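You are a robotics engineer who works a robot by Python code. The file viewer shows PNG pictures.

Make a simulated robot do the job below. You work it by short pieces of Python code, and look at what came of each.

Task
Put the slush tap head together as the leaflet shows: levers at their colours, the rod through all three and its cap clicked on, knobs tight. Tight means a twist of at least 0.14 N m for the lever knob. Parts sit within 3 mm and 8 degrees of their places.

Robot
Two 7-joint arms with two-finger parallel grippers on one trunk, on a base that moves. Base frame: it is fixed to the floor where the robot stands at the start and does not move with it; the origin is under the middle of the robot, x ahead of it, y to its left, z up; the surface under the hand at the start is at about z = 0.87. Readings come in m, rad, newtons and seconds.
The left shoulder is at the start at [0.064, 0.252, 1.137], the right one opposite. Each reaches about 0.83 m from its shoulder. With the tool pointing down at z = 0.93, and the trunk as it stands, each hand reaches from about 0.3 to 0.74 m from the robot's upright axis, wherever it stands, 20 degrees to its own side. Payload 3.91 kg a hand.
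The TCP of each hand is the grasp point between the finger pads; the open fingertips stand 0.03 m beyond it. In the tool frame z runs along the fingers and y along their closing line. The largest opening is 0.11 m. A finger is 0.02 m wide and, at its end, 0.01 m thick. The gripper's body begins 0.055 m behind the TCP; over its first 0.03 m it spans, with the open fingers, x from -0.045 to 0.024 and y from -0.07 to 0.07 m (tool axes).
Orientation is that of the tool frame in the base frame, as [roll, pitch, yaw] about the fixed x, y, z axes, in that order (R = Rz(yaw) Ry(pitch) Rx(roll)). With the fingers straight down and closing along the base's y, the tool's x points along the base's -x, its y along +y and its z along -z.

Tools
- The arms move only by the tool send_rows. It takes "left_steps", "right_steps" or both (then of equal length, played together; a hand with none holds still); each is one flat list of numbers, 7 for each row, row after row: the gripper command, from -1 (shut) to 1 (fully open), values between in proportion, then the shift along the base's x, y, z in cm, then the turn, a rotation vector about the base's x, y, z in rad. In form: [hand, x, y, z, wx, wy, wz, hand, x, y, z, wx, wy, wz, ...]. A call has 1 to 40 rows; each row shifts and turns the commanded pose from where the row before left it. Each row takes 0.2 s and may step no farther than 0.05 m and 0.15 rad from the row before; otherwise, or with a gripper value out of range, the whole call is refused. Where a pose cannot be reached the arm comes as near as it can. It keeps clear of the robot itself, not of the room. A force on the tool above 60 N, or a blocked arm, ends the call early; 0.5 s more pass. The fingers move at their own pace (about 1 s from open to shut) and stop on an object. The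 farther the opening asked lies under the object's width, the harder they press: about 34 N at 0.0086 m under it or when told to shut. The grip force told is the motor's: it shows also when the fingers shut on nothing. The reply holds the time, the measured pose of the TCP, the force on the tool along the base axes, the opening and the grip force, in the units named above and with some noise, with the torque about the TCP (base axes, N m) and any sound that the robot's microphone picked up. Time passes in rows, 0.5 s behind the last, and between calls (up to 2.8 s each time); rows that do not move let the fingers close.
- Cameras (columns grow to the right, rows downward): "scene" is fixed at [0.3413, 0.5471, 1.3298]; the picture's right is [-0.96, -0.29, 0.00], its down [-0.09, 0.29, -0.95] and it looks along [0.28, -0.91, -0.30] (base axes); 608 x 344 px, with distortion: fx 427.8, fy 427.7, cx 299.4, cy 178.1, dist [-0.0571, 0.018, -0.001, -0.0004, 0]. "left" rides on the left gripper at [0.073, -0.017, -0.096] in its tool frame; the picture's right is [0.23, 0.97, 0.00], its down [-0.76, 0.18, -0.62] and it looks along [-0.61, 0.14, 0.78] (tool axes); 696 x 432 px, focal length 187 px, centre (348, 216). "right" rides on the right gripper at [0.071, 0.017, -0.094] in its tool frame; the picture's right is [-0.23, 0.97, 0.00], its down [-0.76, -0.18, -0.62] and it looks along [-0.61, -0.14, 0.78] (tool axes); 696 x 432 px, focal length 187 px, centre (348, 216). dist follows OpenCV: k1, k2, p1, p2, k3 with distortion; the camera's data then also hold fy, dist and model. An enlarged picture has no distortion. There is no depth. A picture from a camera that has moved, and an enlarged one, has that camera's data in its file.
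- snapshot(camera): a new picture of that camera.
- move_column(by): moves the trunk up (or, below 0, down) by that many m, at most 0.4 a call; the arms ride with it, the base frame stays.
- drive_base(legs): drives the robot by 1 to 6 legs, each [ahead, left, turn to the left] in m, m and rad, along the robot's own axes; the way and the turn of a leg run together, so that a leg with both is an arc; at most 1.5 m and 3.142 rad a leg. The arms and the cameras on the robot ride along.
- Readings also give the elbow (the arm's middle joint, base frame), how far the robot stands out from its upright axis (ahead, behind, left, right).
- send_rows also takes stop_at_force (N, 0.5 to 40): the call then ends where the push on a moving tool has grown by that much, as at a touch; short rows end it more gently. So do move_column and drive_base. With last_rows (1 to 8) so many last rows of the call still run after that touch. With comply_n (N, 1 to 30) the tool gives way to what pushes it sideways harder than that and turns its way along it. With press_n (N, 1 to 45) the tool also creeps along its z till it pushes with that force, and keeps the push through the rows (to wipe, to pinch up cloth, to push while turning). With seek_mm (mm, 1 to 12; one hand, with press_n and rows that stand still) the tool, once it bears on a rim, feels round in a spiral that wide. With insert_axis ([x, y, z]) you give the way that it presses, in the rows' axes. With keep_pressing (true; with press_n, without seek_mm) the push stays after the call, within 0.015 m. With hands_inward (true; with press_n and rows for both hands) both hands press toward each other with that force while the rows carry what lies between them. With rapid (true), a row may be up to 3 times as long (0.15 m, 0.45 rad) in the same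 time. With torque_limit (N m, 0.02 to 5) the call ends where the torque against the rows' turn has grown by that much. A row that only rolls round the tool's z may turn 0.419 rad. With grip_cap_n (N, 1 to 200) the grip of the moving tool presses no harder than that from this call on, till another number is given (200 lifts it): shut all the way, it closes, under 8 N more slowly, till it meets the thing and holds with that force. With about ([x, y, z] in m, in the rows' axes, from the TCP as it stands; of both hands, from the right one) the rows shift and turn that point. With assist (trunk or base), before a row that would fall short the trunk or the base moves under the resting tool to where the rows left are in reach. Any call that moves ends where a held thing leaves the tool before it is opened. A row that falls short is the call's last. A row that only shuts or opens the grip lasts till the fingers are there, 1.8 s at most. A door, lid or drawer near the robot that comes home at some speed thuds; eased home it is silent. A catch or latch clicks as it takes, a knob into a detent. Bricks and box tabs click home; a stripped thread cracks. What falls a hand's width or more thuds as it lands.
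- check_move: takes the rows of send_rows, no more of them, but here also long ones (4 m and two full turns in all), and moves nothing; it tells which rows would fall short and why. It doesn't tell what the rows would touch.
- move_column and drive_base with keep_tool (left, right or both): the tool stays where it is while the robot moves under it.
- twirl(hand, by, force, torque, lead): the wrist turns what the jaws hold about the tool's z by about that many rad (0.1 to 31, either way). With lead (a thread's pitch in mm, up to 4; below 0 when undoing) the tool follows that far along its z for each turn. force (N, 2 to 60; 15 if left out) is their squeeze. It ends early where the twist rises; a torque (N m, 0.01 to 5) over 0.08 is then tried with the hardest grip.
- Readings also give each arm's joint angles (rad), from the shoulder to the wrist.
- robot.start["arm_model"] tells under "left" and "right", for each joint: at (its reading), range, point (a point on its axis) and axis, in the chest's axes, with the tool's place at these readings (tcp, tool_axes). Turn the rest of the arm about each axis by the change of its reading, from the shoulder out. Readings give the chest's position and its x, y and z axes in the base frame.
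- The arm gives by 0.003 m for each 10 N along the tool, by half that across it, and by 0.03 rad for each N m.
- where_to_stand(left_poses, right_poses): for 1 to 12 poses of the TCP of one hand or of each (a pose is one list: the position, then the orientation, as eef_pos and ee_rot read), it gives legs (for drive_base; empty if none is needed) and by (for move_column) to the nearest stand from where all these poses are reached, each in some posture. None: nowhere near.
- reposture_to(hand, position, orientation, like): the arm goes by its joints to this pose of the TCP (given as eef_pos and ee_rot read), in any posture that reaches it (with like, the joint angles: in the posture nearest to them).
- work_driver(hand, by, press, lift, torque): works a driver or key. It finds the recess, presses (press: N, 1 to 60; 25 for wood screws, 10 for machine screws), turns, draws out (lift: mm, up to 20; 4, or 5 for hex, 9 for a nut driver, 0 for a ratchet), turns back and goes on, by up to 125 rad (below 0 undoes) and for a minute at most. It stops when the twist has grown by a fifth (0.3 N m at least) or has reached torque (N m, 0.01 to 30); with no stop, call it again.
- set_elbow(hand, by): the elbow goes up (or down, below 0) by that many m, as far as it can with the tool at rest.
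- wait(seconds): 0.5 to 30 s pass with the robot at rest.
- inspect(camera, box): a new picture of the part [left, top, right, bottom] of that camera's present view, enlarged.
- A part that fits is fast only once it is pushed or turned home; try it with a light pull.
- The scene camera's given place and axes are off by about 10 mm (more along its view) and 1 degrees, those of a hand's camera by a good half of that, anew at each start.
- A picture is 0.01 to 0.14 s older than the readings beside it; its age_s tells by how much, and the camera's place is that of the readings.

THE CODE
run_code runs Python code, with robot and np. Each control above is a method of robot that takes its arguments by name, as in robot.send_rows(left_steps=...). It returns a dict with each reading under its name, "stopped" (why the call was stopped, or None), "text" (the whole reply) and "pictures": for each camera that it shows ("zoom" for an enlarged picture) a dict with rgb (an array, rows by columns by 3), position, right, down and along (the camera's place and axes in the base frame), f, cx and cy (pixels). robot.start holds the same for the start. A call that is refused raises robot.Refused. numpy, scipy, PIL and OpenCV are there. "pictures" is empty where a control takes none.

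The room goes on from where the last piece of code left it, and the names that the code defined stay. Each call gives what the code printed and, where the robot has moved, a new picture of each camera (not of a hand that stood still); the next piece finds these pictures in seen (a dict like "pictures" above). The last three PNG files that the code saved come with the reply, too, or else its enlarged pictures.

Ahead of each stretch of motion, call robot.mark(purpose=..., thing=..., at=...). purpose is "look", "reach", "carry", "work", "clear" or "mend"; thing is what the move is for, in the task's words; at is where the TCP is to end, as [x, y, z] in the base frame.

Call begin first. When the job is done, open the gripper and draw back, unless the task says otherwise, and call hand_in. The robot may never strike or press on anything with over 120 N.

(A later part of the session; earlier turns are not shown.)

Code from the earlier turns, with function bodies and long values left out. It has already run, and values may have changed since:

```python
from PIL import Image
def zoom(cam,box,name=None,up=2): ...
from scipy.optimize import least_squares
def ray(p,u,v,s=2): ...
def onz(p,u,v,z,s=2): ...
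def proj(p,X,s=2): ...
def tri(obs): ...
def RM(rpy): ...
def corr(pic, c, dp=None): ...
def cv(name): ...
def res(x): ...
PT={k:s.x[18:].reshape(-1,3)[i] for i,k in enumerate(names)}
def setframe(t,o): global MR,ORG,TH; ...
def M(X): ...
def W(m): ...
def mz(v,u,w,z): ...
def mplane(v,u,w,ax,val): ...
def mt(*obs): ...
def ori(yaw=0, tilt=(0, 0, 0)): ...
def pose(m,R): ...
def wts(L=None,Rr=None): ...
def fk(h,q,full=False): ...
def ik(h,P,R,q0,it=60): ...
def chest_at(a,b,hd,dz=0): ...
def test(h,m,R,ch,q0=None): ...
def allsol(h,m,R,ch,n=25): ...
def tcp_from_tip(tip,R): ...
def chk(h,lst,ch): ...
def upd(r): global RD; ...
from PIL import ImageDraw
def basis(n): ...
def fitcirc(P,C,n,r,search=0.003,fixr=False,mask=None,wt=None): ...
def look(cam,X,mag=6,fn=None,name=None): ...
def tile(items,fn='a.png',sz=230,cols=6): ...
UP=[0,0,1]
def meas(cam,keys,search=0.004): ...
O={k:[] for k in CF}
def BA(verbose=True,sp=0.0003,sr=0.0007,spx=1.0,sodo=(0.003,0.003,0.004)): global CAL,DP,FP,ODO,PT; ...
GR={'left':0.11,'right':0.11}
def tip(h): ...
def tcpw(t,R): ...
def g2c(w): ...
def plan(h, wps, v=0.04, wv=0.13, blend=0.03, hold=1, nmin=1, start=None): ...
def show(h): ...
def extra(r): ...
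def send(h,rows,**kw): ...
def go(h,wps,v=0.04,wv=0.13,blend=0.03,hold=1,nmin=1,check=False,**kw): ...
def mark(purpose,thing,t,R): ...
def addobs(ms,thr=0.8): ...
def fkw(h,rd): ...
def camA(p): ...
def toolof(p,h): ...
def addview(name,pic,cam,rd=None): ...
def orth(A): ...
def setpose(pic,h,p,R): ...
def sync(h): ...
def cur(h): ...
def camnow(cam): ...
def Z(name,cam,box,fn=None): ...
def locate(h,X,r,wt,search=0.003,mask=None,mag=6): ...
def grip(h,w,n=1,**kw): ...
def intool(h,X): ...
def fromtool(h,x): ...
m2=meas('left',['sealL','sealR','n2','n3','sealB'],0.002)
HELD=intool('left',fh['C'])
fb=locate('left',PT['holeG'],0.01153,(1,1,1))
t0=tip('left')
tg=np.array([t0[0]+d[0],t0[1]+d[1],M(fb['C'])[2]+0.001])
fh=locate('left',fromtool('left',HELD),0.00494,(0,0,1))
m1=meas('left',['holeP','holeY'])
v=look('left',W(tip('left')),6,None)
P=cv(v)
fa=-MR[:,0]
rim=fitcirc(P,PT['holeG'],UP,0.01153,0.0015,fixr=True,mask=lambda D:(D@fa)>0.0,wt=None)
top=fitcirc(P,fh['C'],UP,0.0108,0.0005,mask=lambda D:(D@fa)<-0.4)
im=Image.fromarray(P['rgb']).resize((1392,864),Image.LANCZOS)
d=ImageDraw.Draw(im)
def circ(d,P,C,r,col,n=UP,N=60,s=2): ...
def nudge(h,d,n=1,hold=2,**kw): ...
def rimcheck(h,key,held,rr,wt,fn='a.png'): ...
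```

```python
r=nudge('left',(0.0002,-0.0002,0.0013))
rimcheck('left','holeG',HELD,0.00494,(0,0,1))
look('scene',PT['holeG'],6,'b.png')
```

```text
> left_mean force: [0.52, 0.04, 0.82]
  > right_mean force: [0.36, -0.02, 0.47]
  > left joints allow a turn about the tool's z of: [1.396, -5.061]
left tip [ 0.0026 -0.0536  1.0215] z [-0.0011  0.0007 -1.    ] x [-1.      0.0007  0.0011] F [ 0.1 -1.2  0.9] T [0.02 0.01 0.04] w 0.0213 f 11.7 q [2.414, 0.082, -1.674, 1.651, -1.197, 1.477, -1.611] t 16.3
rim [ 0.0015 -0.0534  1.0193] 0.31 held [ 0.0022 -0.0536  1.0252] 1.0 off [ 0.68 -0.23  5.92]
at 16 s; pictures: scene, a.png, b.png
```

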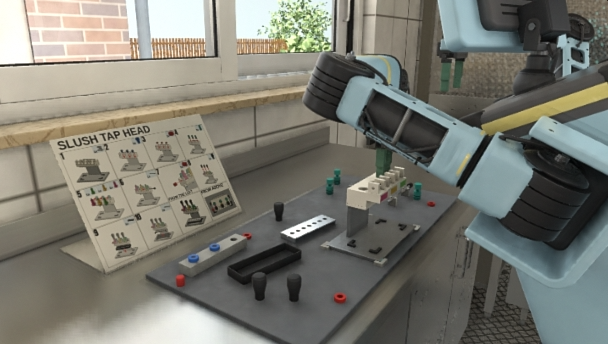

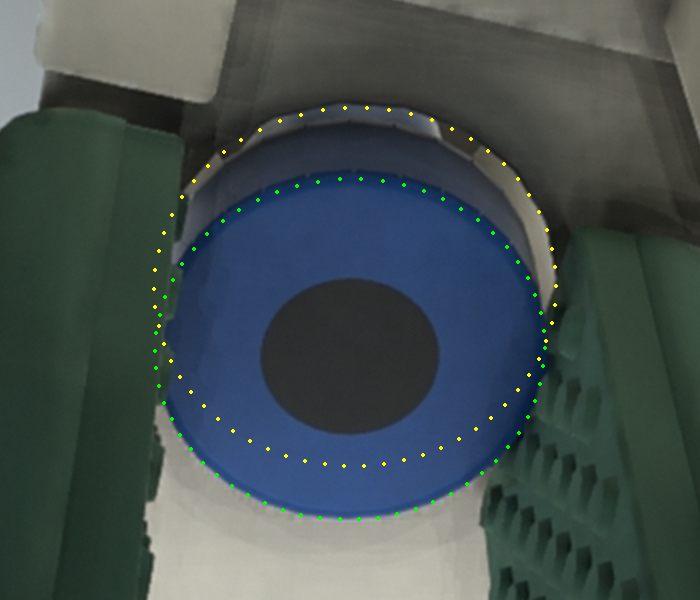

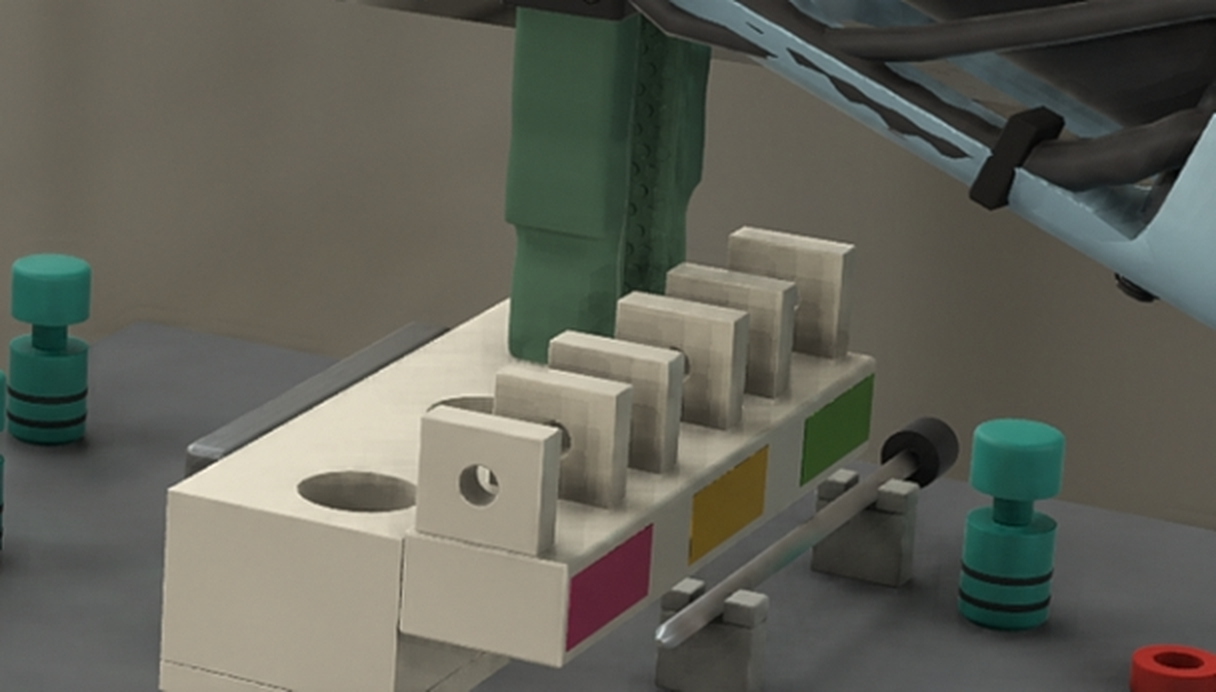

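```python
mark('clear','nozzle 1',tip('left'),ori())
GR['left']=0.034
r=nudge('left',(0,0,0.0005),hold=2)
look('left',W(tip('left')),5,'a.png')
look('scene',PT['holeY']-[0,0,0.03],6,'b.png')
```

```text
> left_mean force: [0.18, -0.16, 0.17]
  > right_mean force: [0.06, 0.37, 0.24]
  > left joints allow a turn about the tool's z of: [1.396, -5.061]
left tip [ 0.0027 -0.0537  1.0215] z [-0.0012  0.0007 -1.    ] x [-1.      0.0007  0.0012] F [ 0.  -0.7  0. ] T [-0.03 -0.02  0.01] w 0.034 f 0.1 q [2.414, 0.082, -1.674, 1.651, -1.197, 1.477, -1.611] t 17.3
at 17 s; pictures: scene, left, a.png, b.png
```

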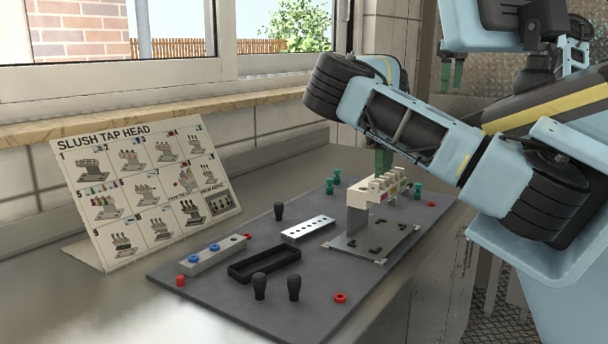

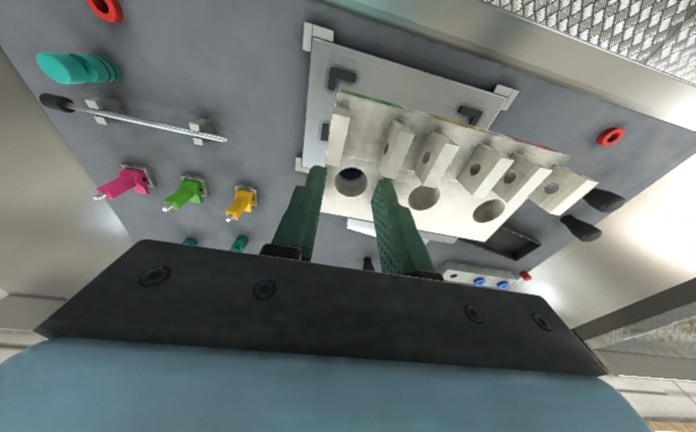

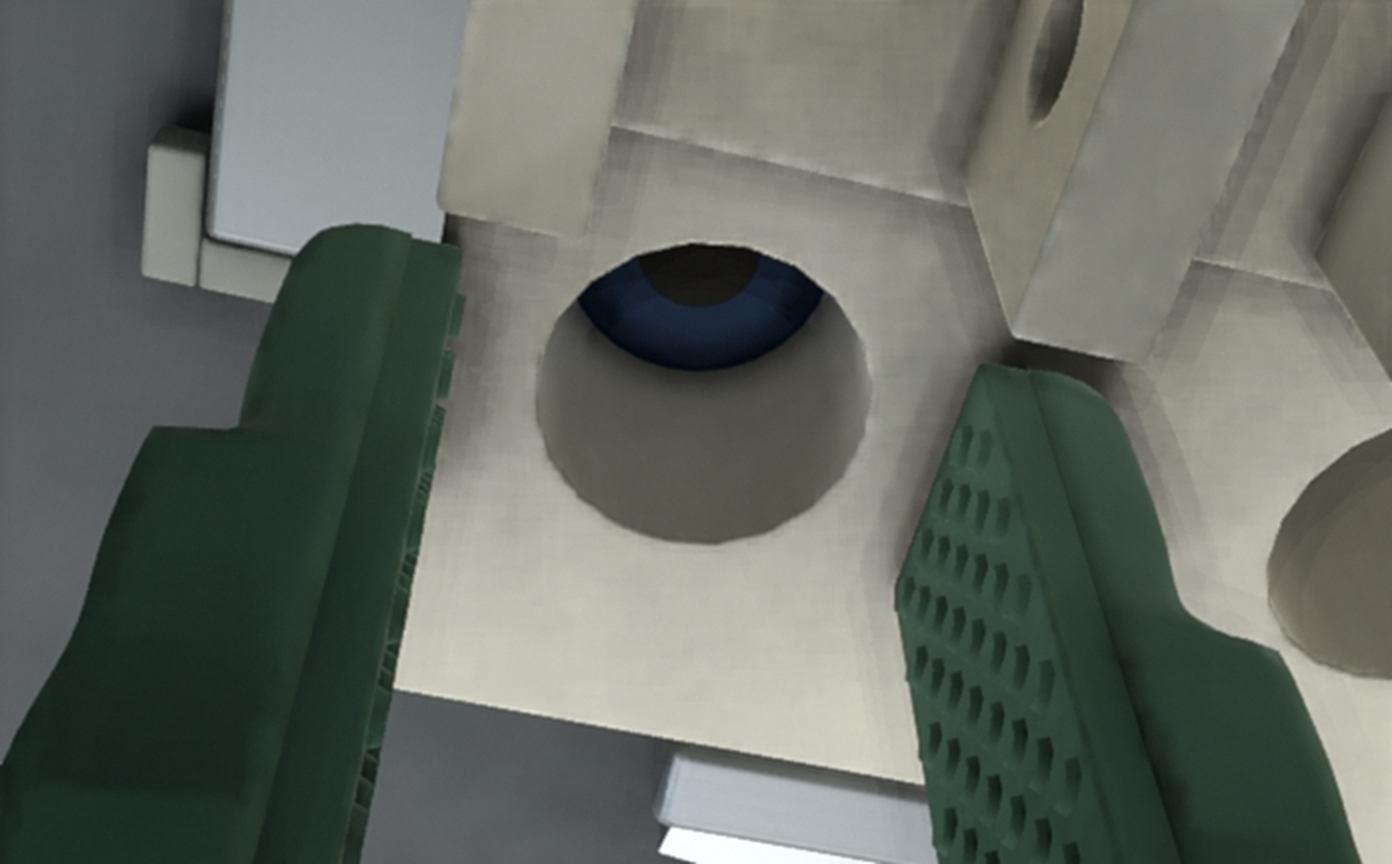

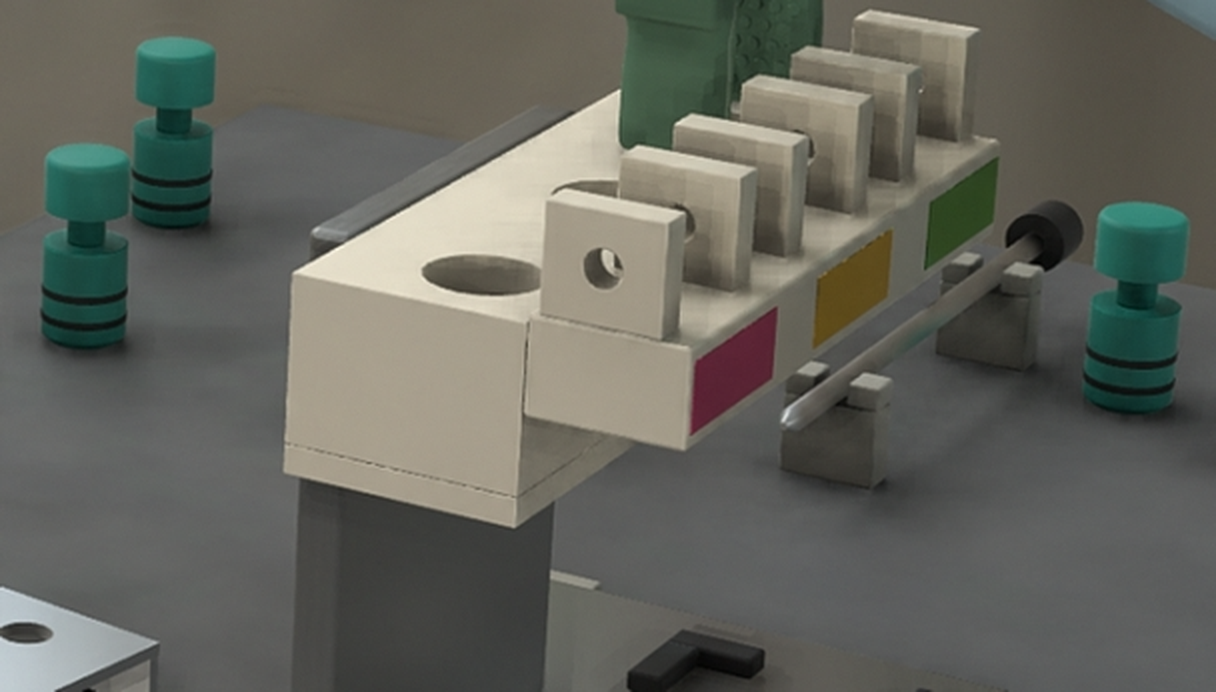

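```python
def depth_in(h,key,r,wt,zs_=np.arange(0.985,1.021,0.0005)):
    v=look(h,PT[key],6);P=cv(v);fb=fitcirc(P,PT[key],UP,0.01153,0.002,wt=(1,1,1));return v,P,fb
v,P,fb=depth_in('left','holeG',0,0);print(M(fb['C']),fb['r'],fb['inl'])
f=fitcirc(P,np.r_[fb['C'][:2],0.993],UP,0.00494,0.003,fixr=True,mask=lambda D:(D@fa)<-0.2,wt=(0,0,1));print('nozzle top seen at z=0.993:',M(f['C'])-M(fb['C']),f['inl'])
O['holeG'].append((v,*fb['uv']))
def fetch(h,key,thing,over,vias,r,wt,op=0.034,cap=14,R=None):
    R=ori() if R is None else R
    n=M(PT[key]);tg=n-[0,0,over]
    mark('reach',thing,tg,R)
    go(h,list(vias)+[(tg+[0,0,0.05],R,op),(tg,R,op)],blend=0.02)
    f=locate(h,PT[key],r,wt);off=M(f['C'])-tip(h);print('offset',off);return f,off
def closeon(h,f,r,wt,cap=14):
    global HELD
    grip(h,0.0,1,grip_cap_n=cap)
    f=locate(h,f['C'],r,wt);HELD=intool(h,f['C']);print('HELD',HELD)
t0=tip('left')
f,off=fetch('left','n2','nozzle 2',0.0032,[((t0[0]+0.003,t0[1],1.07),None,0.034),((0.13,0.14,1.06),None,0.034)],0.00494,(0,0,1))
if abs(off[0])<0.002 and abs(off[1])<0.002 and 0.002<off[2]<0.0045: closeon('left',f,0.00494,(0,0,1))
```

```text
[ 0.0016 -0.0535  1.0193] 0.011571394256431063 0.975
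nozzle top seen at z=0.993: [ 0.0007  0.0003 -0.0263] 0.4083333333333333
  > left joints allow a turn about the tool's z of: [0.349, -5.76]
left tip [0.2331 0.2931 0.9071] z [-0.0003 -0.0017 -1.    ] x [-1.     -0.0001  0.0003] F [ 0.7  0.1 -0.5] T [0.   0.   0.04] w 0.034 f 0.0 q [2.138, 0.567, -1.801, 1.066, -1.41, 1.456, -2.662] t 21.0
  found [0.2321 0.2916 0.9098] r 4.91 inl 1.00
offset [-0.001  -0.0015  0.0027]
  > left_mean force: [-0.02, -0.36, -0.4]
  > right_mean force: [0.02, 0.09, 0.01]
  > left joints allow a turn about the tool's z of: [0.349, -5.76]
left tip [0.2332 0.2927 0.907 ] z [ 0.0003 -0.0031 -1.    ] x [-1.     -0.     -0.0003] F [-0.2  0.3 -0.2] T [-0.01  0.02  0.01] w 0.0207 f 12.0 q [2.136, 0.567, -1.801, 1.066, -1.41, 1.456, -2.662] t 22.0
  found [0.2321 0.2926 0.9098] r 4.93 inl 1.00
HELD [ 0.0011 -0.0001  0.0273]
at 22 s; pictures: scene, left, 132_zoom.png, 135_zoom.png, 138_zoom.png
```

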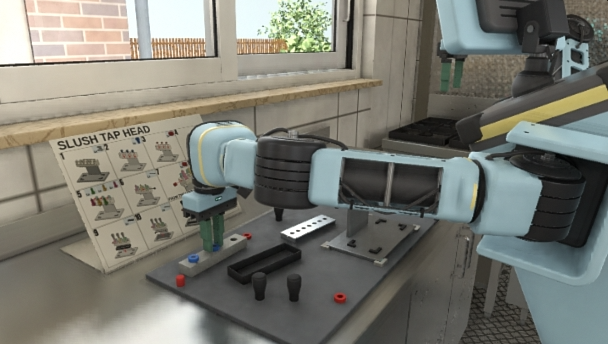

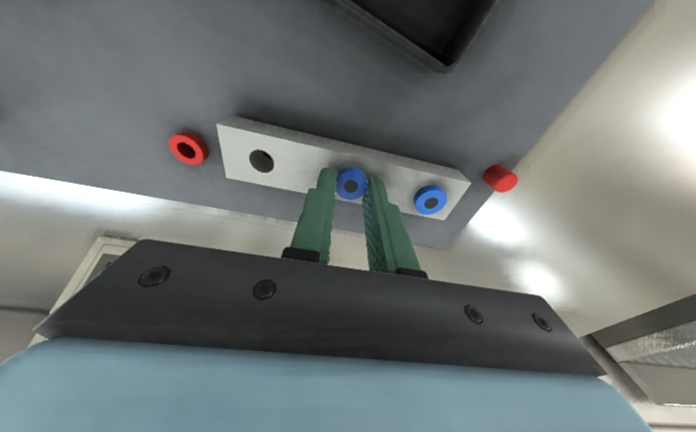

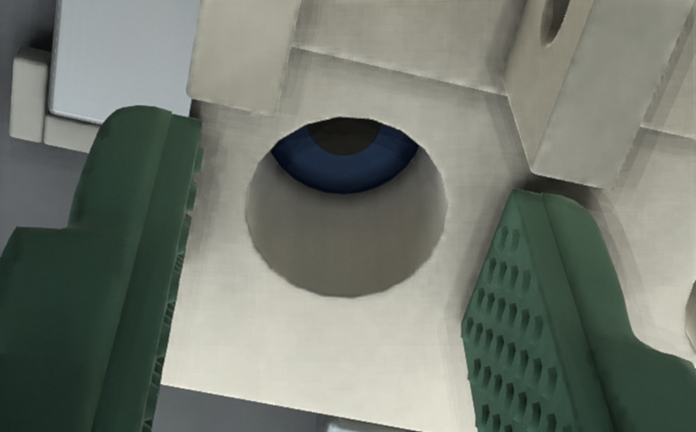

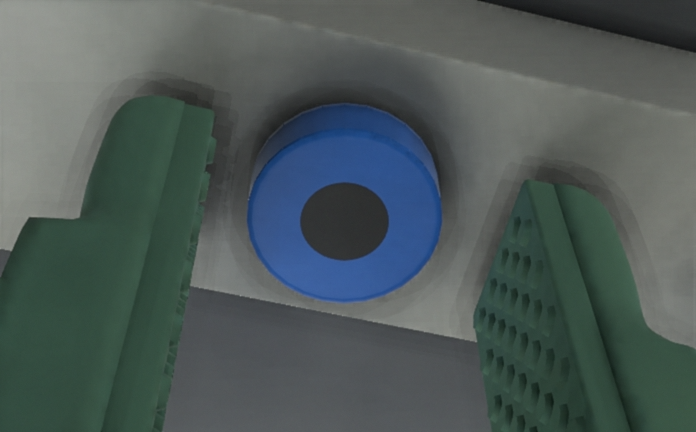

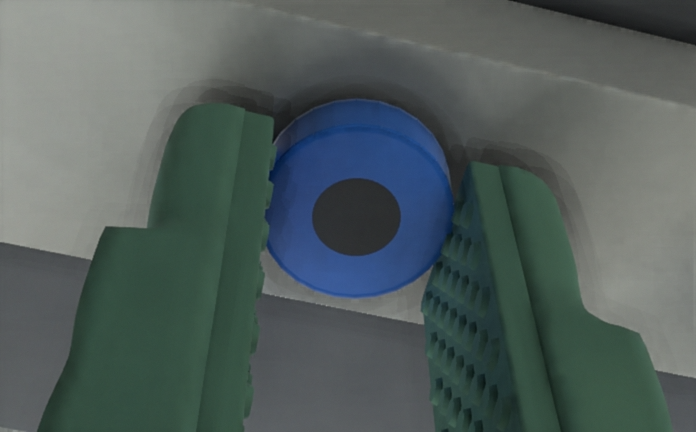

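```python
BK=['holeP','holeY','holeG']
def boreoff(h,keys=BK,thr=0.3):
    ob=[]
    for k in keys:
        v=look(h,PT[k]); 
        if v is None: continue
        P=cv(v);f=fitcirc(P,PT[k],UP,0.01153,0.0025,fixr=True,wt=(1,1,1))
        if f and f['inl']>thr: ob.append((k,P,f,v))
    def res(t): return np.concatenate([(proj(P,PT[k]+t)-f['uv'])/ (1.0/f['inl']**2) for k,P,f,v in ob]+[t[2:]/0.001])
    s=least_squares(res,np.zeros(3),x_scale=1e-3)
    print('  bores',[(k,round(f['inl'],2)) for k,P,f,v in ob],'shift mm',np.round(s.x@MR*1000,2),'res',np.round(s.fun,1))
    return s.x,ob
def tobore(h,key,thing,vias,above):
    b=M(PT[key]);hx=(MR.T@ori())@HELD;tg=b-[hx[0],hx[1],0]
    mark('carry',thing,tg+[0,0,0.003],ori())
    go(h,list(vias)+[(tg+[0,0,above+0.03],ori(),None),(tg+[0,0,above],ori(),None)],blend=0.018)
def lower(h,key,r,wt,hb,clear=0.003,force=4):
    global HELD
    fh=locate(h,fromtool(h,HELD),r,wt,0.0012);HELD=intool(h,fh['C'])
    t,ob=boreoff(h);d=M(PT[key]+t)-M(fromtool(h,HELD+[0,0,hb]));t0=tip(h)
    dz=M(PT[key]+t)[2]+clear-t0[2];print('  shift',np.round(d[:2]*1000,2),dz)
    tg=t0+[d[0],d[1],dz]
    rr=go(h,[(tg-[0,0,dz*0.5],None,None),(tg,None,None)],v=0.008,blend=0.003,stop_at_force=force)
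    fh=locate(h,fromtool(h,HELD),r,wt,0.0012)
    t,ob=boreoff(h,[k for k in BK if k!=key]);d=M(fh['C'])-M(PT[key]+t)
    print('  held top - bore (mm)',np.round(d*1000,2),'tip above block',round((tip(h)[2]-M(PT[key]+t)[2])*1000,2))
    return d
t0=tip('left')
tobore('left','holeY','nozzle 2 to the middle bore',[((t0[0],t0[1],t0[2]+0.05),None,None),((0.12,0.15,1.07),None,None)],0.028)
d=lower('left','holeY',0.00494,(0,0,1),0.007)
look('left',W(tip('left')),6,'a.png',)
```

```text
> left joints allow a turn about the tool's z of: [1.396, -4.887]
left tip [0.0016 0.0017 1.0468] z [ 0.0002 -0.003  -1.    ] x [-1.      0.0007 -0.0002] F [ 0.  -0.1 -0.5] T [ 0.   -0.01  0.02] w 0.0207 f 12.0 q [2.471, 0.248, -1.655, 1.78, -1.154, 1.51, -1.642] t 25.4
  found [0.0004 0.0016 1.0496] r 4.93 inl 1.00
  bores [('holeP', np.float64(1.0)), ('holeY', np.float64(0.48)), ('holeG', np.float64(1.0))] shift mm [ 0.65  0.08 -0.42] res [ 0.1 -0.3 -0.1  0.2 -0.1  0.2 -0.4]
  shift [2.01 0.18] -0.025032932222507354
  > left joints allow a turn about the tool's z of: [1.396, -4.887]
left tip [0.0041 0.0012 1.0226] z [-0.0008 -0.0014 -1.    ] x [-1.      0.0003  0.0008] F [-0.   0.1  0.1] T [ 0.    0.06 -0.04] w 0.0207 f 12.5 q [2.433, 0.248, -1.682, 1.801, -1.199, 1.475, -1.628] t 26.9
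  found [0.003  0.001  1.0253] r 4.93 inl 1.00
  bores [('holeP', np.float64(0.84)), ('holeG', np.float64(0.92))] shift mm [ 1.24 -0.66  0.07] res [ 0.2 -1.  -0.2  0.8  0.1]
  held top - bore (mm) [-0.03  0.03  6.02] tip above block 3.3
at 27 s; pictures: scene, left, a.png
```

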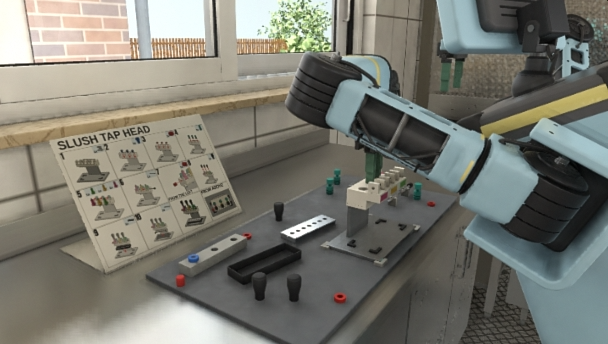

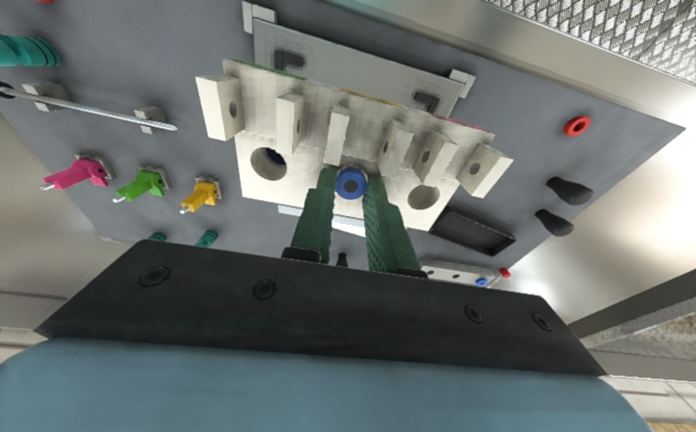

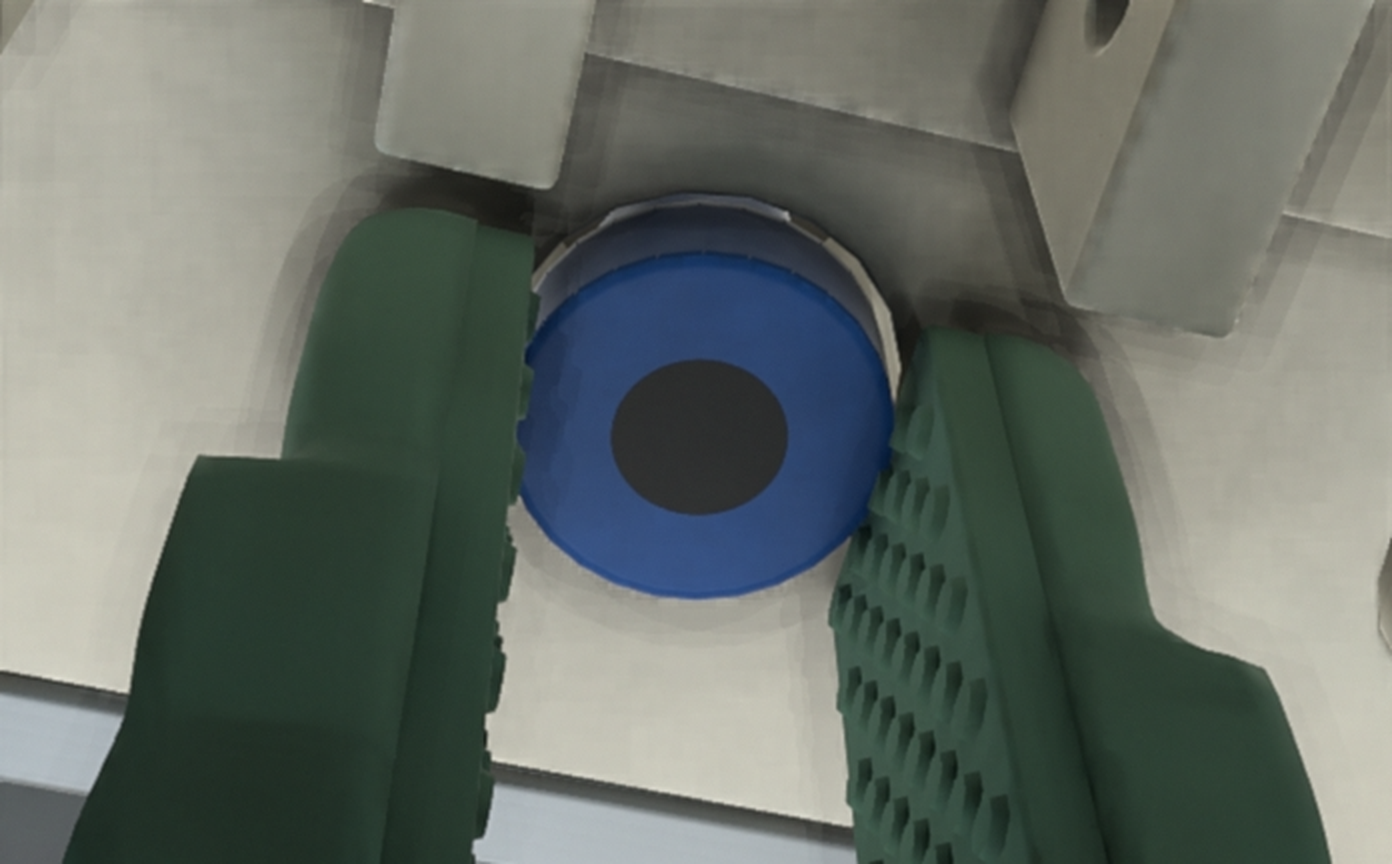

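```python
def release(h,thing,op=0.034):
    mark('clear',thing,tip(h),cur(h)[1]);return grip(h,op,1)
def seated(h,key,z,r,wt,fn):
    v=look(h,PT[key],6);P=cv(v);fb=fitcirc(P,PT[key],UP,0.01153,0.002,wt=(1,1,1))
    f=fitcirc(P,np.r_[fb['C'][:2],z],UP,r,0.003,fixr=True,mask=lambda D:(D@fa)<-0.2,wt=wt)
    d=M(f['C'])-M(fb['C']);o=M(P['position'])-M(f['C']);print('  top of part at z',round(z-d[0]*o[2]/o[0],4),'side',round(d[1]*1000,1),'inl',round(f['inl'],2))
    Image.fromarray(P['rgb']).save(fn);return f['inl']>0.2 and abs(d[0])<0.0018
release('left','nozzle 2')
ok=seated('left','holeY',0.994,0.00494,(0,0,1),'a.png')
if ok:
    t0=tip('left')
    f,off=fetch('left','n3','nozzle 3',0.0032,[((t0[0]+0.003,t0[1],1.07),None,0.034),((0.13,0.19,1.06),None,0.034)],0.00494,(0,0,1))
    if abs(off[0])<0.0025 and abs(off[1])<0.002 and 0.002<off[2]<0.0045: closeon('left',f,0.00494,(0,0,1))
```

```text
> left_mean force: [-0.12, 0.32, 0.01]
  > right_mean force: [0.02, 0.19, -0.14]
  > left joints allow a turn about the tool's z of: [1.396, -4.887]
left tip [0.0041 0.0012 1.0227] z [-0.0008 -0.0016 -1.    ] x [-1.      0.0003  0.0008] F [-0.5 -0.  -0.5] T [-0.01 -0.    0.01] w 0.034 f 0.0 q [2.433, 0.25, -1.682, 1.801, -1.199, 1.475, -1.628] t 27.5
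  top of part at z 0.9942 side -0.1 inl 0.41
  > left joints allow a turn about the tool's z of: [0.175, -5.76]
left tip [0.2302 0.3514 0.9068] z [-0.0017 -0.003  -1.    ] x [-1.      0.0012  0.0017] F [ 0.2 -0.6 -0.1] T [-0.01 -0.01 -0.02] w 0.034 f 0.0 q [2.143, 0.649, -1.824, 1.026, -1.398, 1.452, -2.786] t 30.9
  found [0.2312 0.3509 0.9097] r 4.94 inl 1.00
offset [ 0.001  -0.0004  0.0029]
  > left_mean force: [-0.08, 0.04, 0.03]
  > right_mean force: [0.08, 0.03, 0.06]
  > left joints allow a turn about the tool's z of: [0.175, -5.76]
left tip [0.2303 0.3513 0.9069] z [-0.0004 -0.0019 -1.    ] x [-1.      0.0013  0.0004] F [ 0.2 -0.1 -0.9] T [-0.01 -0.01  0.  ] w 0.021 f 12.8 q [2.143, 0.649, -1.824, 1.028, -1.398, 1.452, -2.786] t 32.1
  found [0.2312 0.3513 0.9097] r 4.95 inl 1.00
HELD [-0.0009  0.      0.0272]
at 32 s; pictures: scene, left, a.png
```

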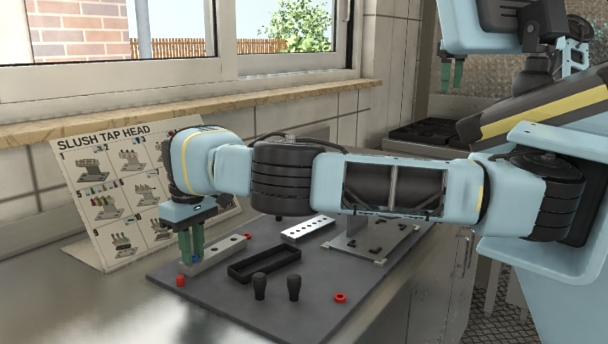

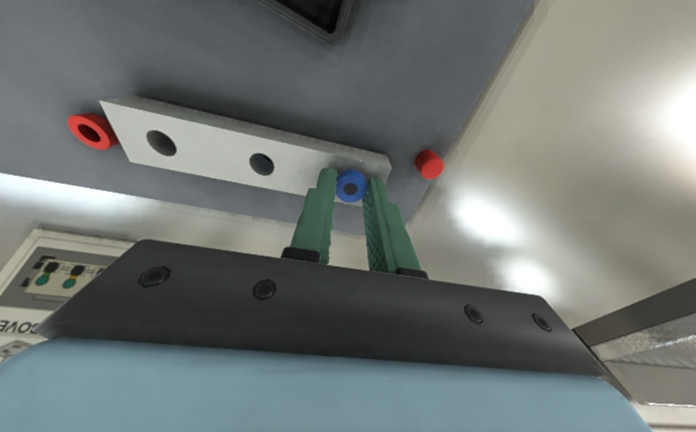

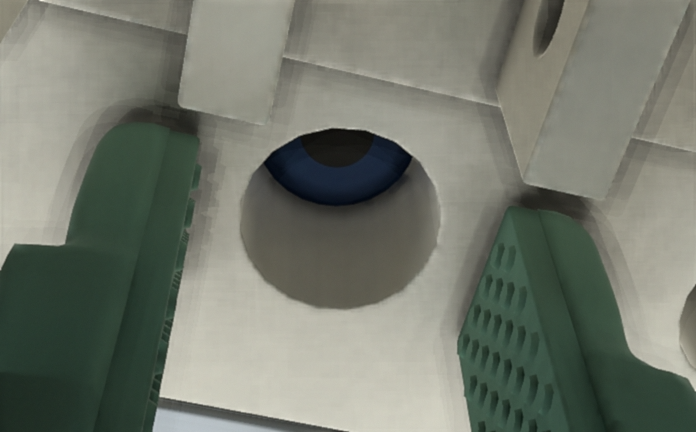

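```python
vcap=look('left',PT['cap']-[0,0,0.008],6,'b.png')
t0=tip('left')
tobore('left','holeP','nozzle 3 to the bore at pink',[((t0[0],t0[1],t0[2]+0.05),None,None),((0.12,0.21,1.07),None,None)],0.028)
d=lower('left','holeP',0.00494,(0,0,1),0.007)
look('left',W(tip('left')),6,'a.png',)
```

```text
> left joints allow a turn about the tool's z of: [1.396, -4.887]
left tip [0.0009 0.0571 1.0469] z [ 0.0017  0.0011 -1.    ] x [-1.     -0.0011 -0.0017] F [-0.2 -0.2 -0.3] T [0.07 0.02 0.04] w 0.0209 f 11.9 q [2.48, 0.412, -1.662, 1.906, -1.162, 1.527, -1.676] t 35.3
  found [0.0019 0.0572 1.0497] r 4.95 inl 1.00
  bores [('holeP', np.float64(0.35)), ('holeY', np.float64(0.99)), ('holeG', np.float64(0.89))] shift mm [ 1.14 -0.05  0.06] res [-0.1  0.4 -0.1  0.6  0.2 -0.8  0.1]
  shift [ 1.04 -0.58] -0.024767989512224586
  > left joints allow a turn about the tool's z of: [1.396, -4.887]
left tip [0.0014 0.0575 1.0229] z [ 0.0006  0.0007 -1.    ] x [-1.      0.0004 -0.0006] F [-1.8 -0.5  0.5] T [-0.03  0.04  0.02] w 0.0209 f 12.2 q [2.459, 0.41, -1.703, 1.927, -1.199, 1.478, -1.67] t 37.0
  found [0.0024 0.0576 1.0257] r 4.95 inl 1.00
  bores [('holeY', np.float64(0.83)), ('holeG', np.float64(0.68))] shift mm [0.39 0.4  0.24] res [-0.  -0.   0.   0.   0.2]
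  held top - bore (mm) [0.2  0.5  6.47] tip above block 3.67
at 37 s; pictures: scene, left, b.png, a.png
```

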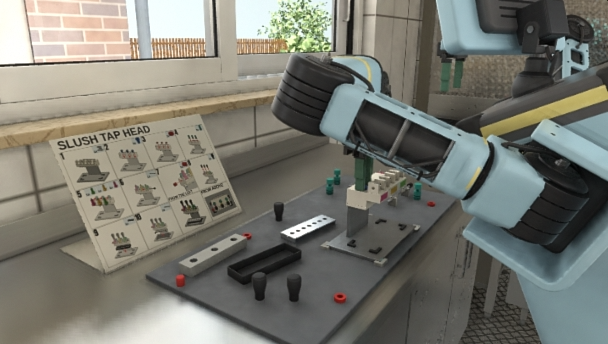

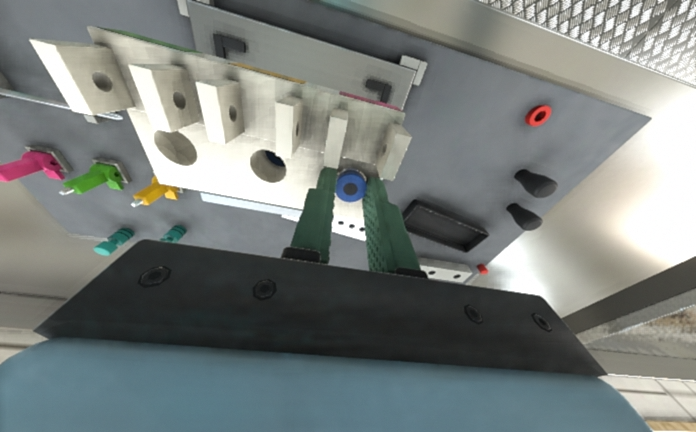

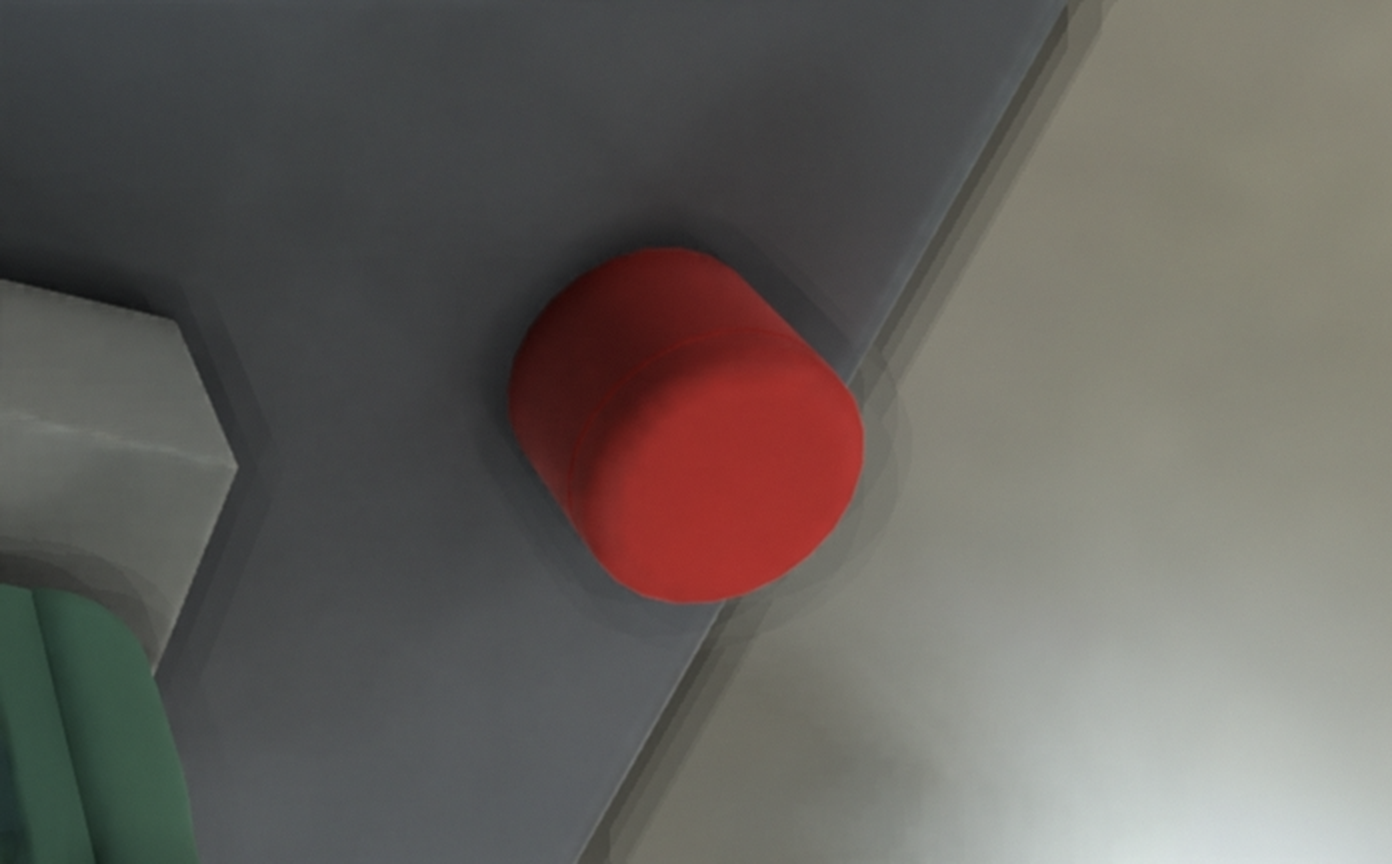

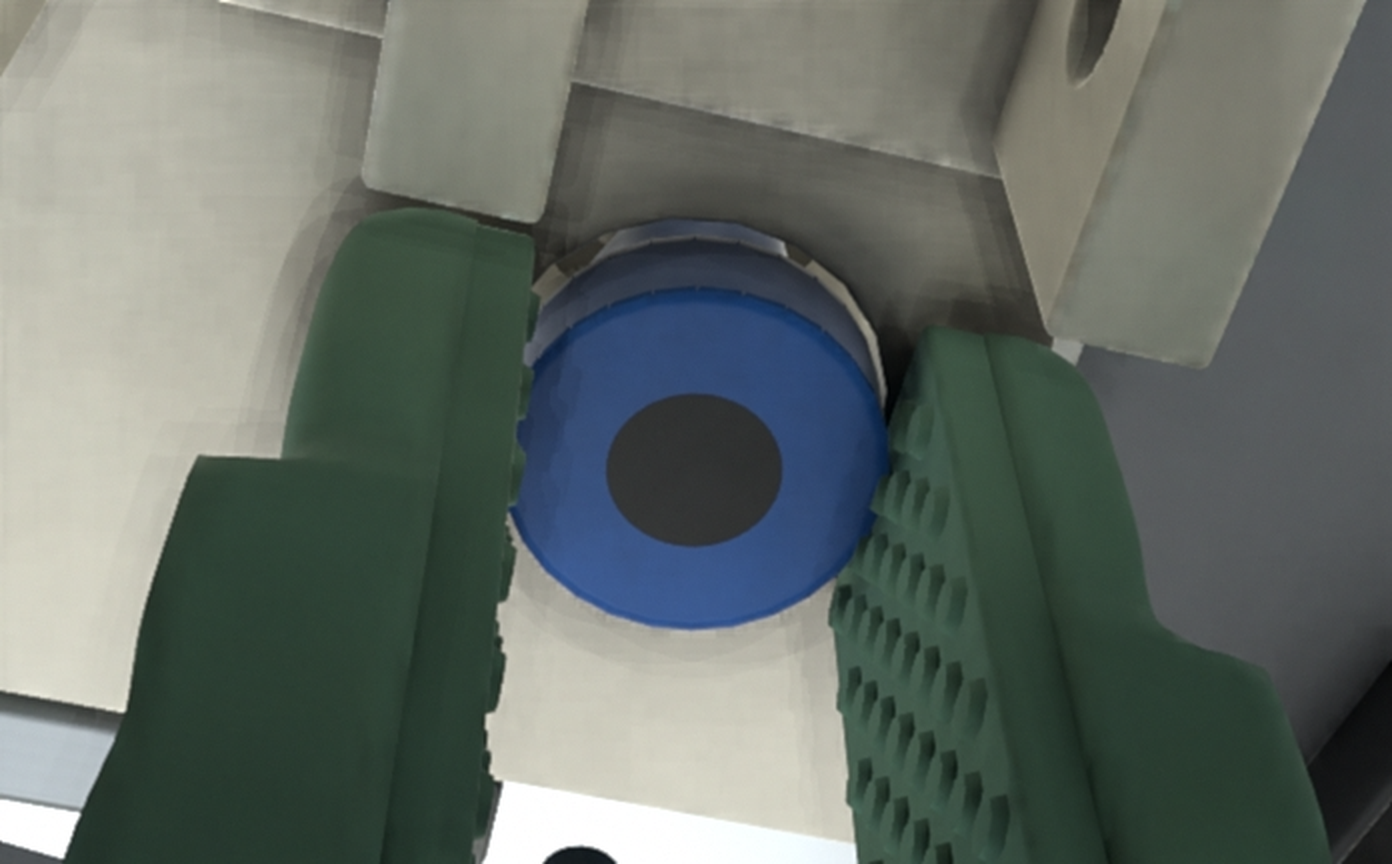

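```python
release('left','nozzle 3',0.030)
ok=seated('left','holeP',0.994,0.00494,(0,0,1),'a.png')
print('holder end',mz('lf2',578,153,0.903),mz('lf2',540,392,0.903))
if ok:
    t0=tip('left')
    f,off=fetch('left','sealB','seal ring 1',0.003,[((t0[0]+0.003,t0[1],1.07),None,0.030),((0.13,0.12,1.05),None,0.030)],0.0058,(1,0,0),op=0.030)
    look('left',W(tip('left')),6,'b.png')
```

```text
> left_mean force: [-0.62, 0.1, -0.25]
  > right_mean force: [-0.09, 0.18, 0.02]
  > left joints allow a turn about the tool's z of: [1.396, -4.887]
left tip [0.0015 0.0575 1.023 ] z [ 0.0006  0.0007 -1.    ] x [-1.     -0.0012 -0.0006] F [ 0.4 -0.8  0.5] T [0.02 0.01 0.01] w 0.0298 f 0.1 q [2.459, 0.412, -1.703, 1.927, -1.199, 1.478, -1.669] t 37.5
  top of part at z 0.9937 side -0.3 inl 0.4
holder end [0.2129 0.2066 0.903 ] [0.2483 0.207  0.903 ]
  > left joints allow a turn about the tool's z of: [0.349, -5.585]
left tip [0.2433 0.1754 0.8837] z [-0.0002  0.0023 -1.    ] x [-1.     -0.0006  0.0002] F [ 0.2 -1.   0.1] T [-0.03  0.01 -0.01] w 0.0298 f 0.0 q [2.087, 0.311, -1.801, 0.948, -1.407, 1.422, -2.522] t 40.3
  found [0.2426 0.1747 0.8878] r 5.90 inl 1.00
offset [-0.0008 -0.0007  0.004 ]
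at 40 s; pictures: scene, left, a.png, b.png
```

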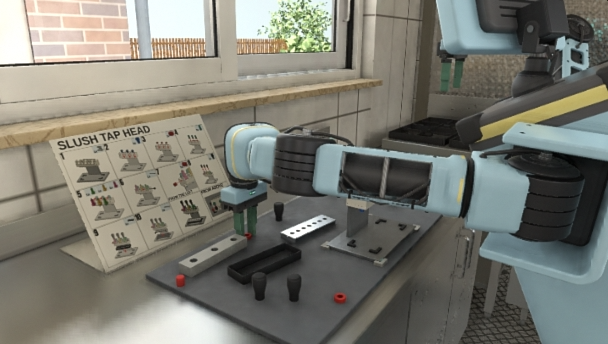

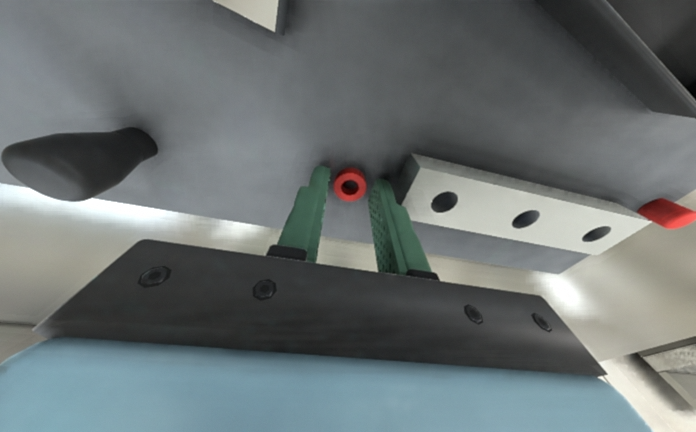

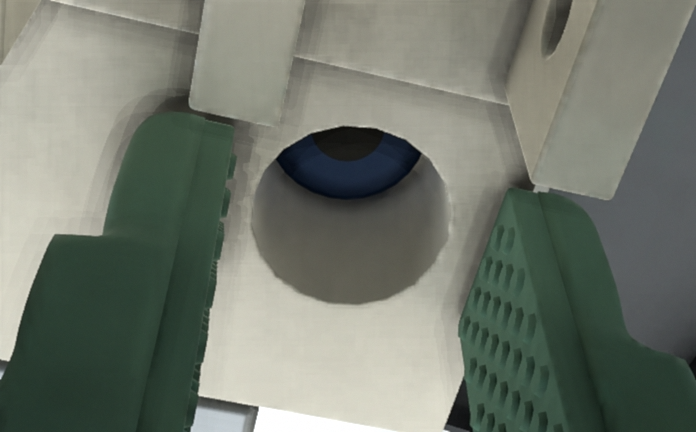

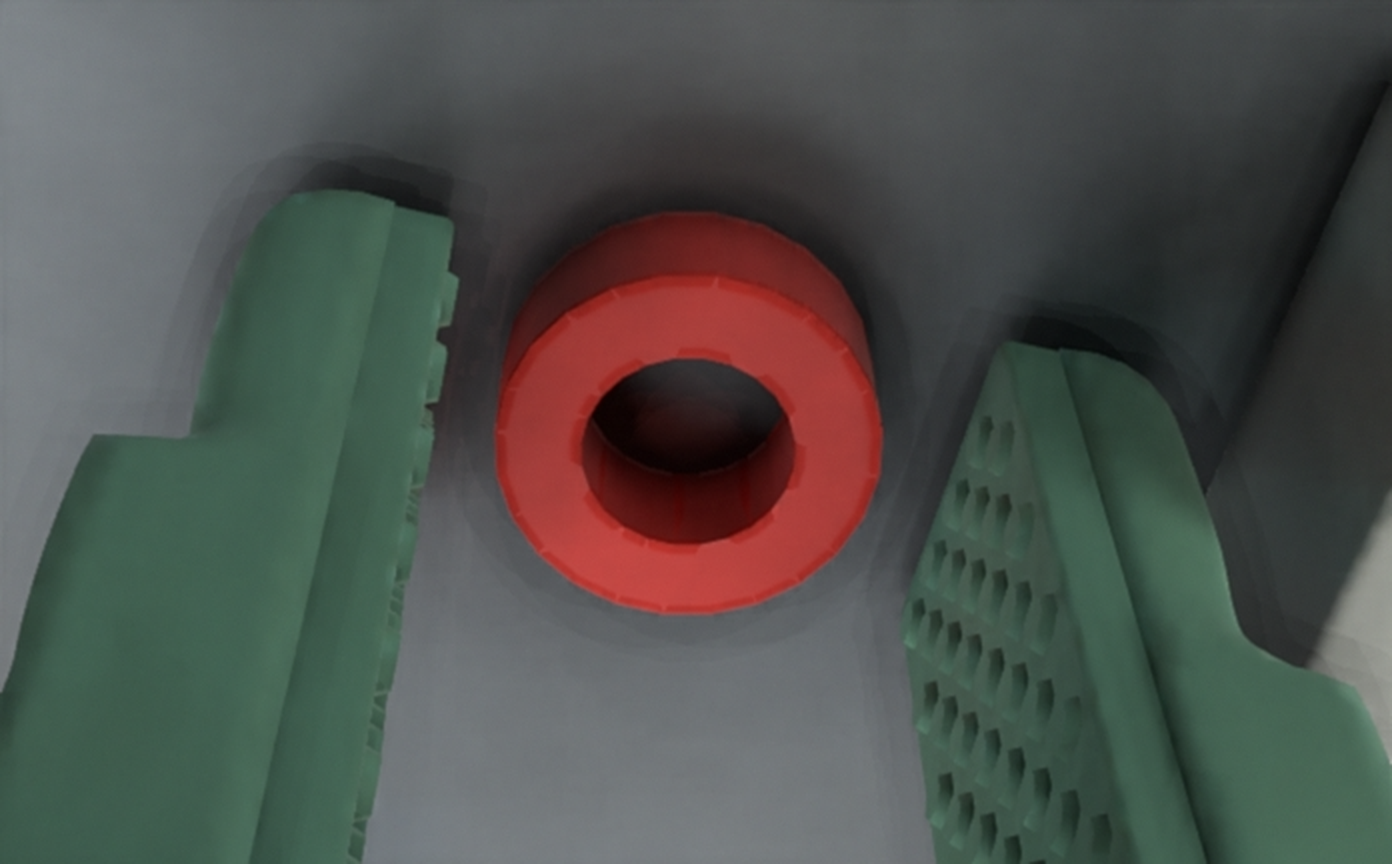

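```python
RS=0.0059;WR=(1,0,0)
closeon('left',f,RS,WR)
t0=tip('left')
tobore('left','holeY','seal ring 1 to the middle bore',[((t0[0]-0.003,t0[1]-0.003,t0[2]+0.05),None,None),((0.12,0.09,1.06),None,None)],0.024)
d=lower('left','holeY',RS,WR,0.008,clear=0.0022)
look('left',W(tip('left')),6,'a.png',)
```

```text
> left_mean force: [-0.06, -0.13, 0.02]
  > right_mean force: [-0.18, 0.23, -0.15]
  > left joints allow a turn about the tool's z of: [0.349, -5.585]
left tip [0.2428 0.1755 0.8835] z [ 0.0004  0.0025 -1.    ] x [-1.     -0.0008 -0.0004] F [ 0.6 -0.6  0.2] T [-0.02  0.01  0.04] w 0.0196 f 13.5 q [2.087, 0.312, -1.801, 0.953, -1.408, 1.422, -2.519] t 41.3
  found [0.242  0.1754 0.8878] r 5.89 inl 1.00
HELD [ 0.0008 -0.0001  0.0257]
  > left joints allow a turn about the tool's z of: [1.396, -4.887]
left tip [ 0.0031 -0.0001  1.0435] z [ 0.0005  0.0029 -1.    ] x [-1.      0.0003 -0.0005] F [-1.9 -0.3  0.1] T [ 0.02  0.02 -0.03] w 0.0196 f 13.4 q [2.459, 0.239, -1.649, 1.773, -1.166, 1.517, -1.635] t 44.3
  found [ 0.0024 -0.0002  1.0478] r 5.91 inl 0.73
  bores [('holeP', np.float64(1.0)), ('holeY', np.float64(0.71)), ('holeG', np.float64(0.99))] shift mm [ 1.08  0.45 -0.46] res [ 0.4 -1.2 -0.2 -0.1 -0.2  1.1 -0.5]
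  shift [0.46 2.34] -0.02252810342252154
  > left joints allow a turn about the tool's z of: [1.396, -4.887]
left tip [0.0033 0.0026 1.0221] z [ 0.0006  0.0008 -1.    ] x [-1.     -0.0011 -0.0006] F [ 0.2 -0.4  3. ] T [-0.02  0.01  0.01] w 0.0196 f 12.9 q [2.436, 0.248, -1.686, 1.803, -1.197, 1.473, -1.627] t 45.8
  found [0.0026 0.0025 1.0264] r 5.89 inl 0.82
  bores [('holeP', np.float64(0.87)), ('holeG', np.float64(0.96))] shift mm [ 0.7   0.23 -0.02] res [ 0.1 -0.5 -0.1  0.4 -0. ]
  held top - bore (mm) [0.08 0.62 7.2 ] tip above block 2.93
at 46 s; pictures: scene, left, a.png
```

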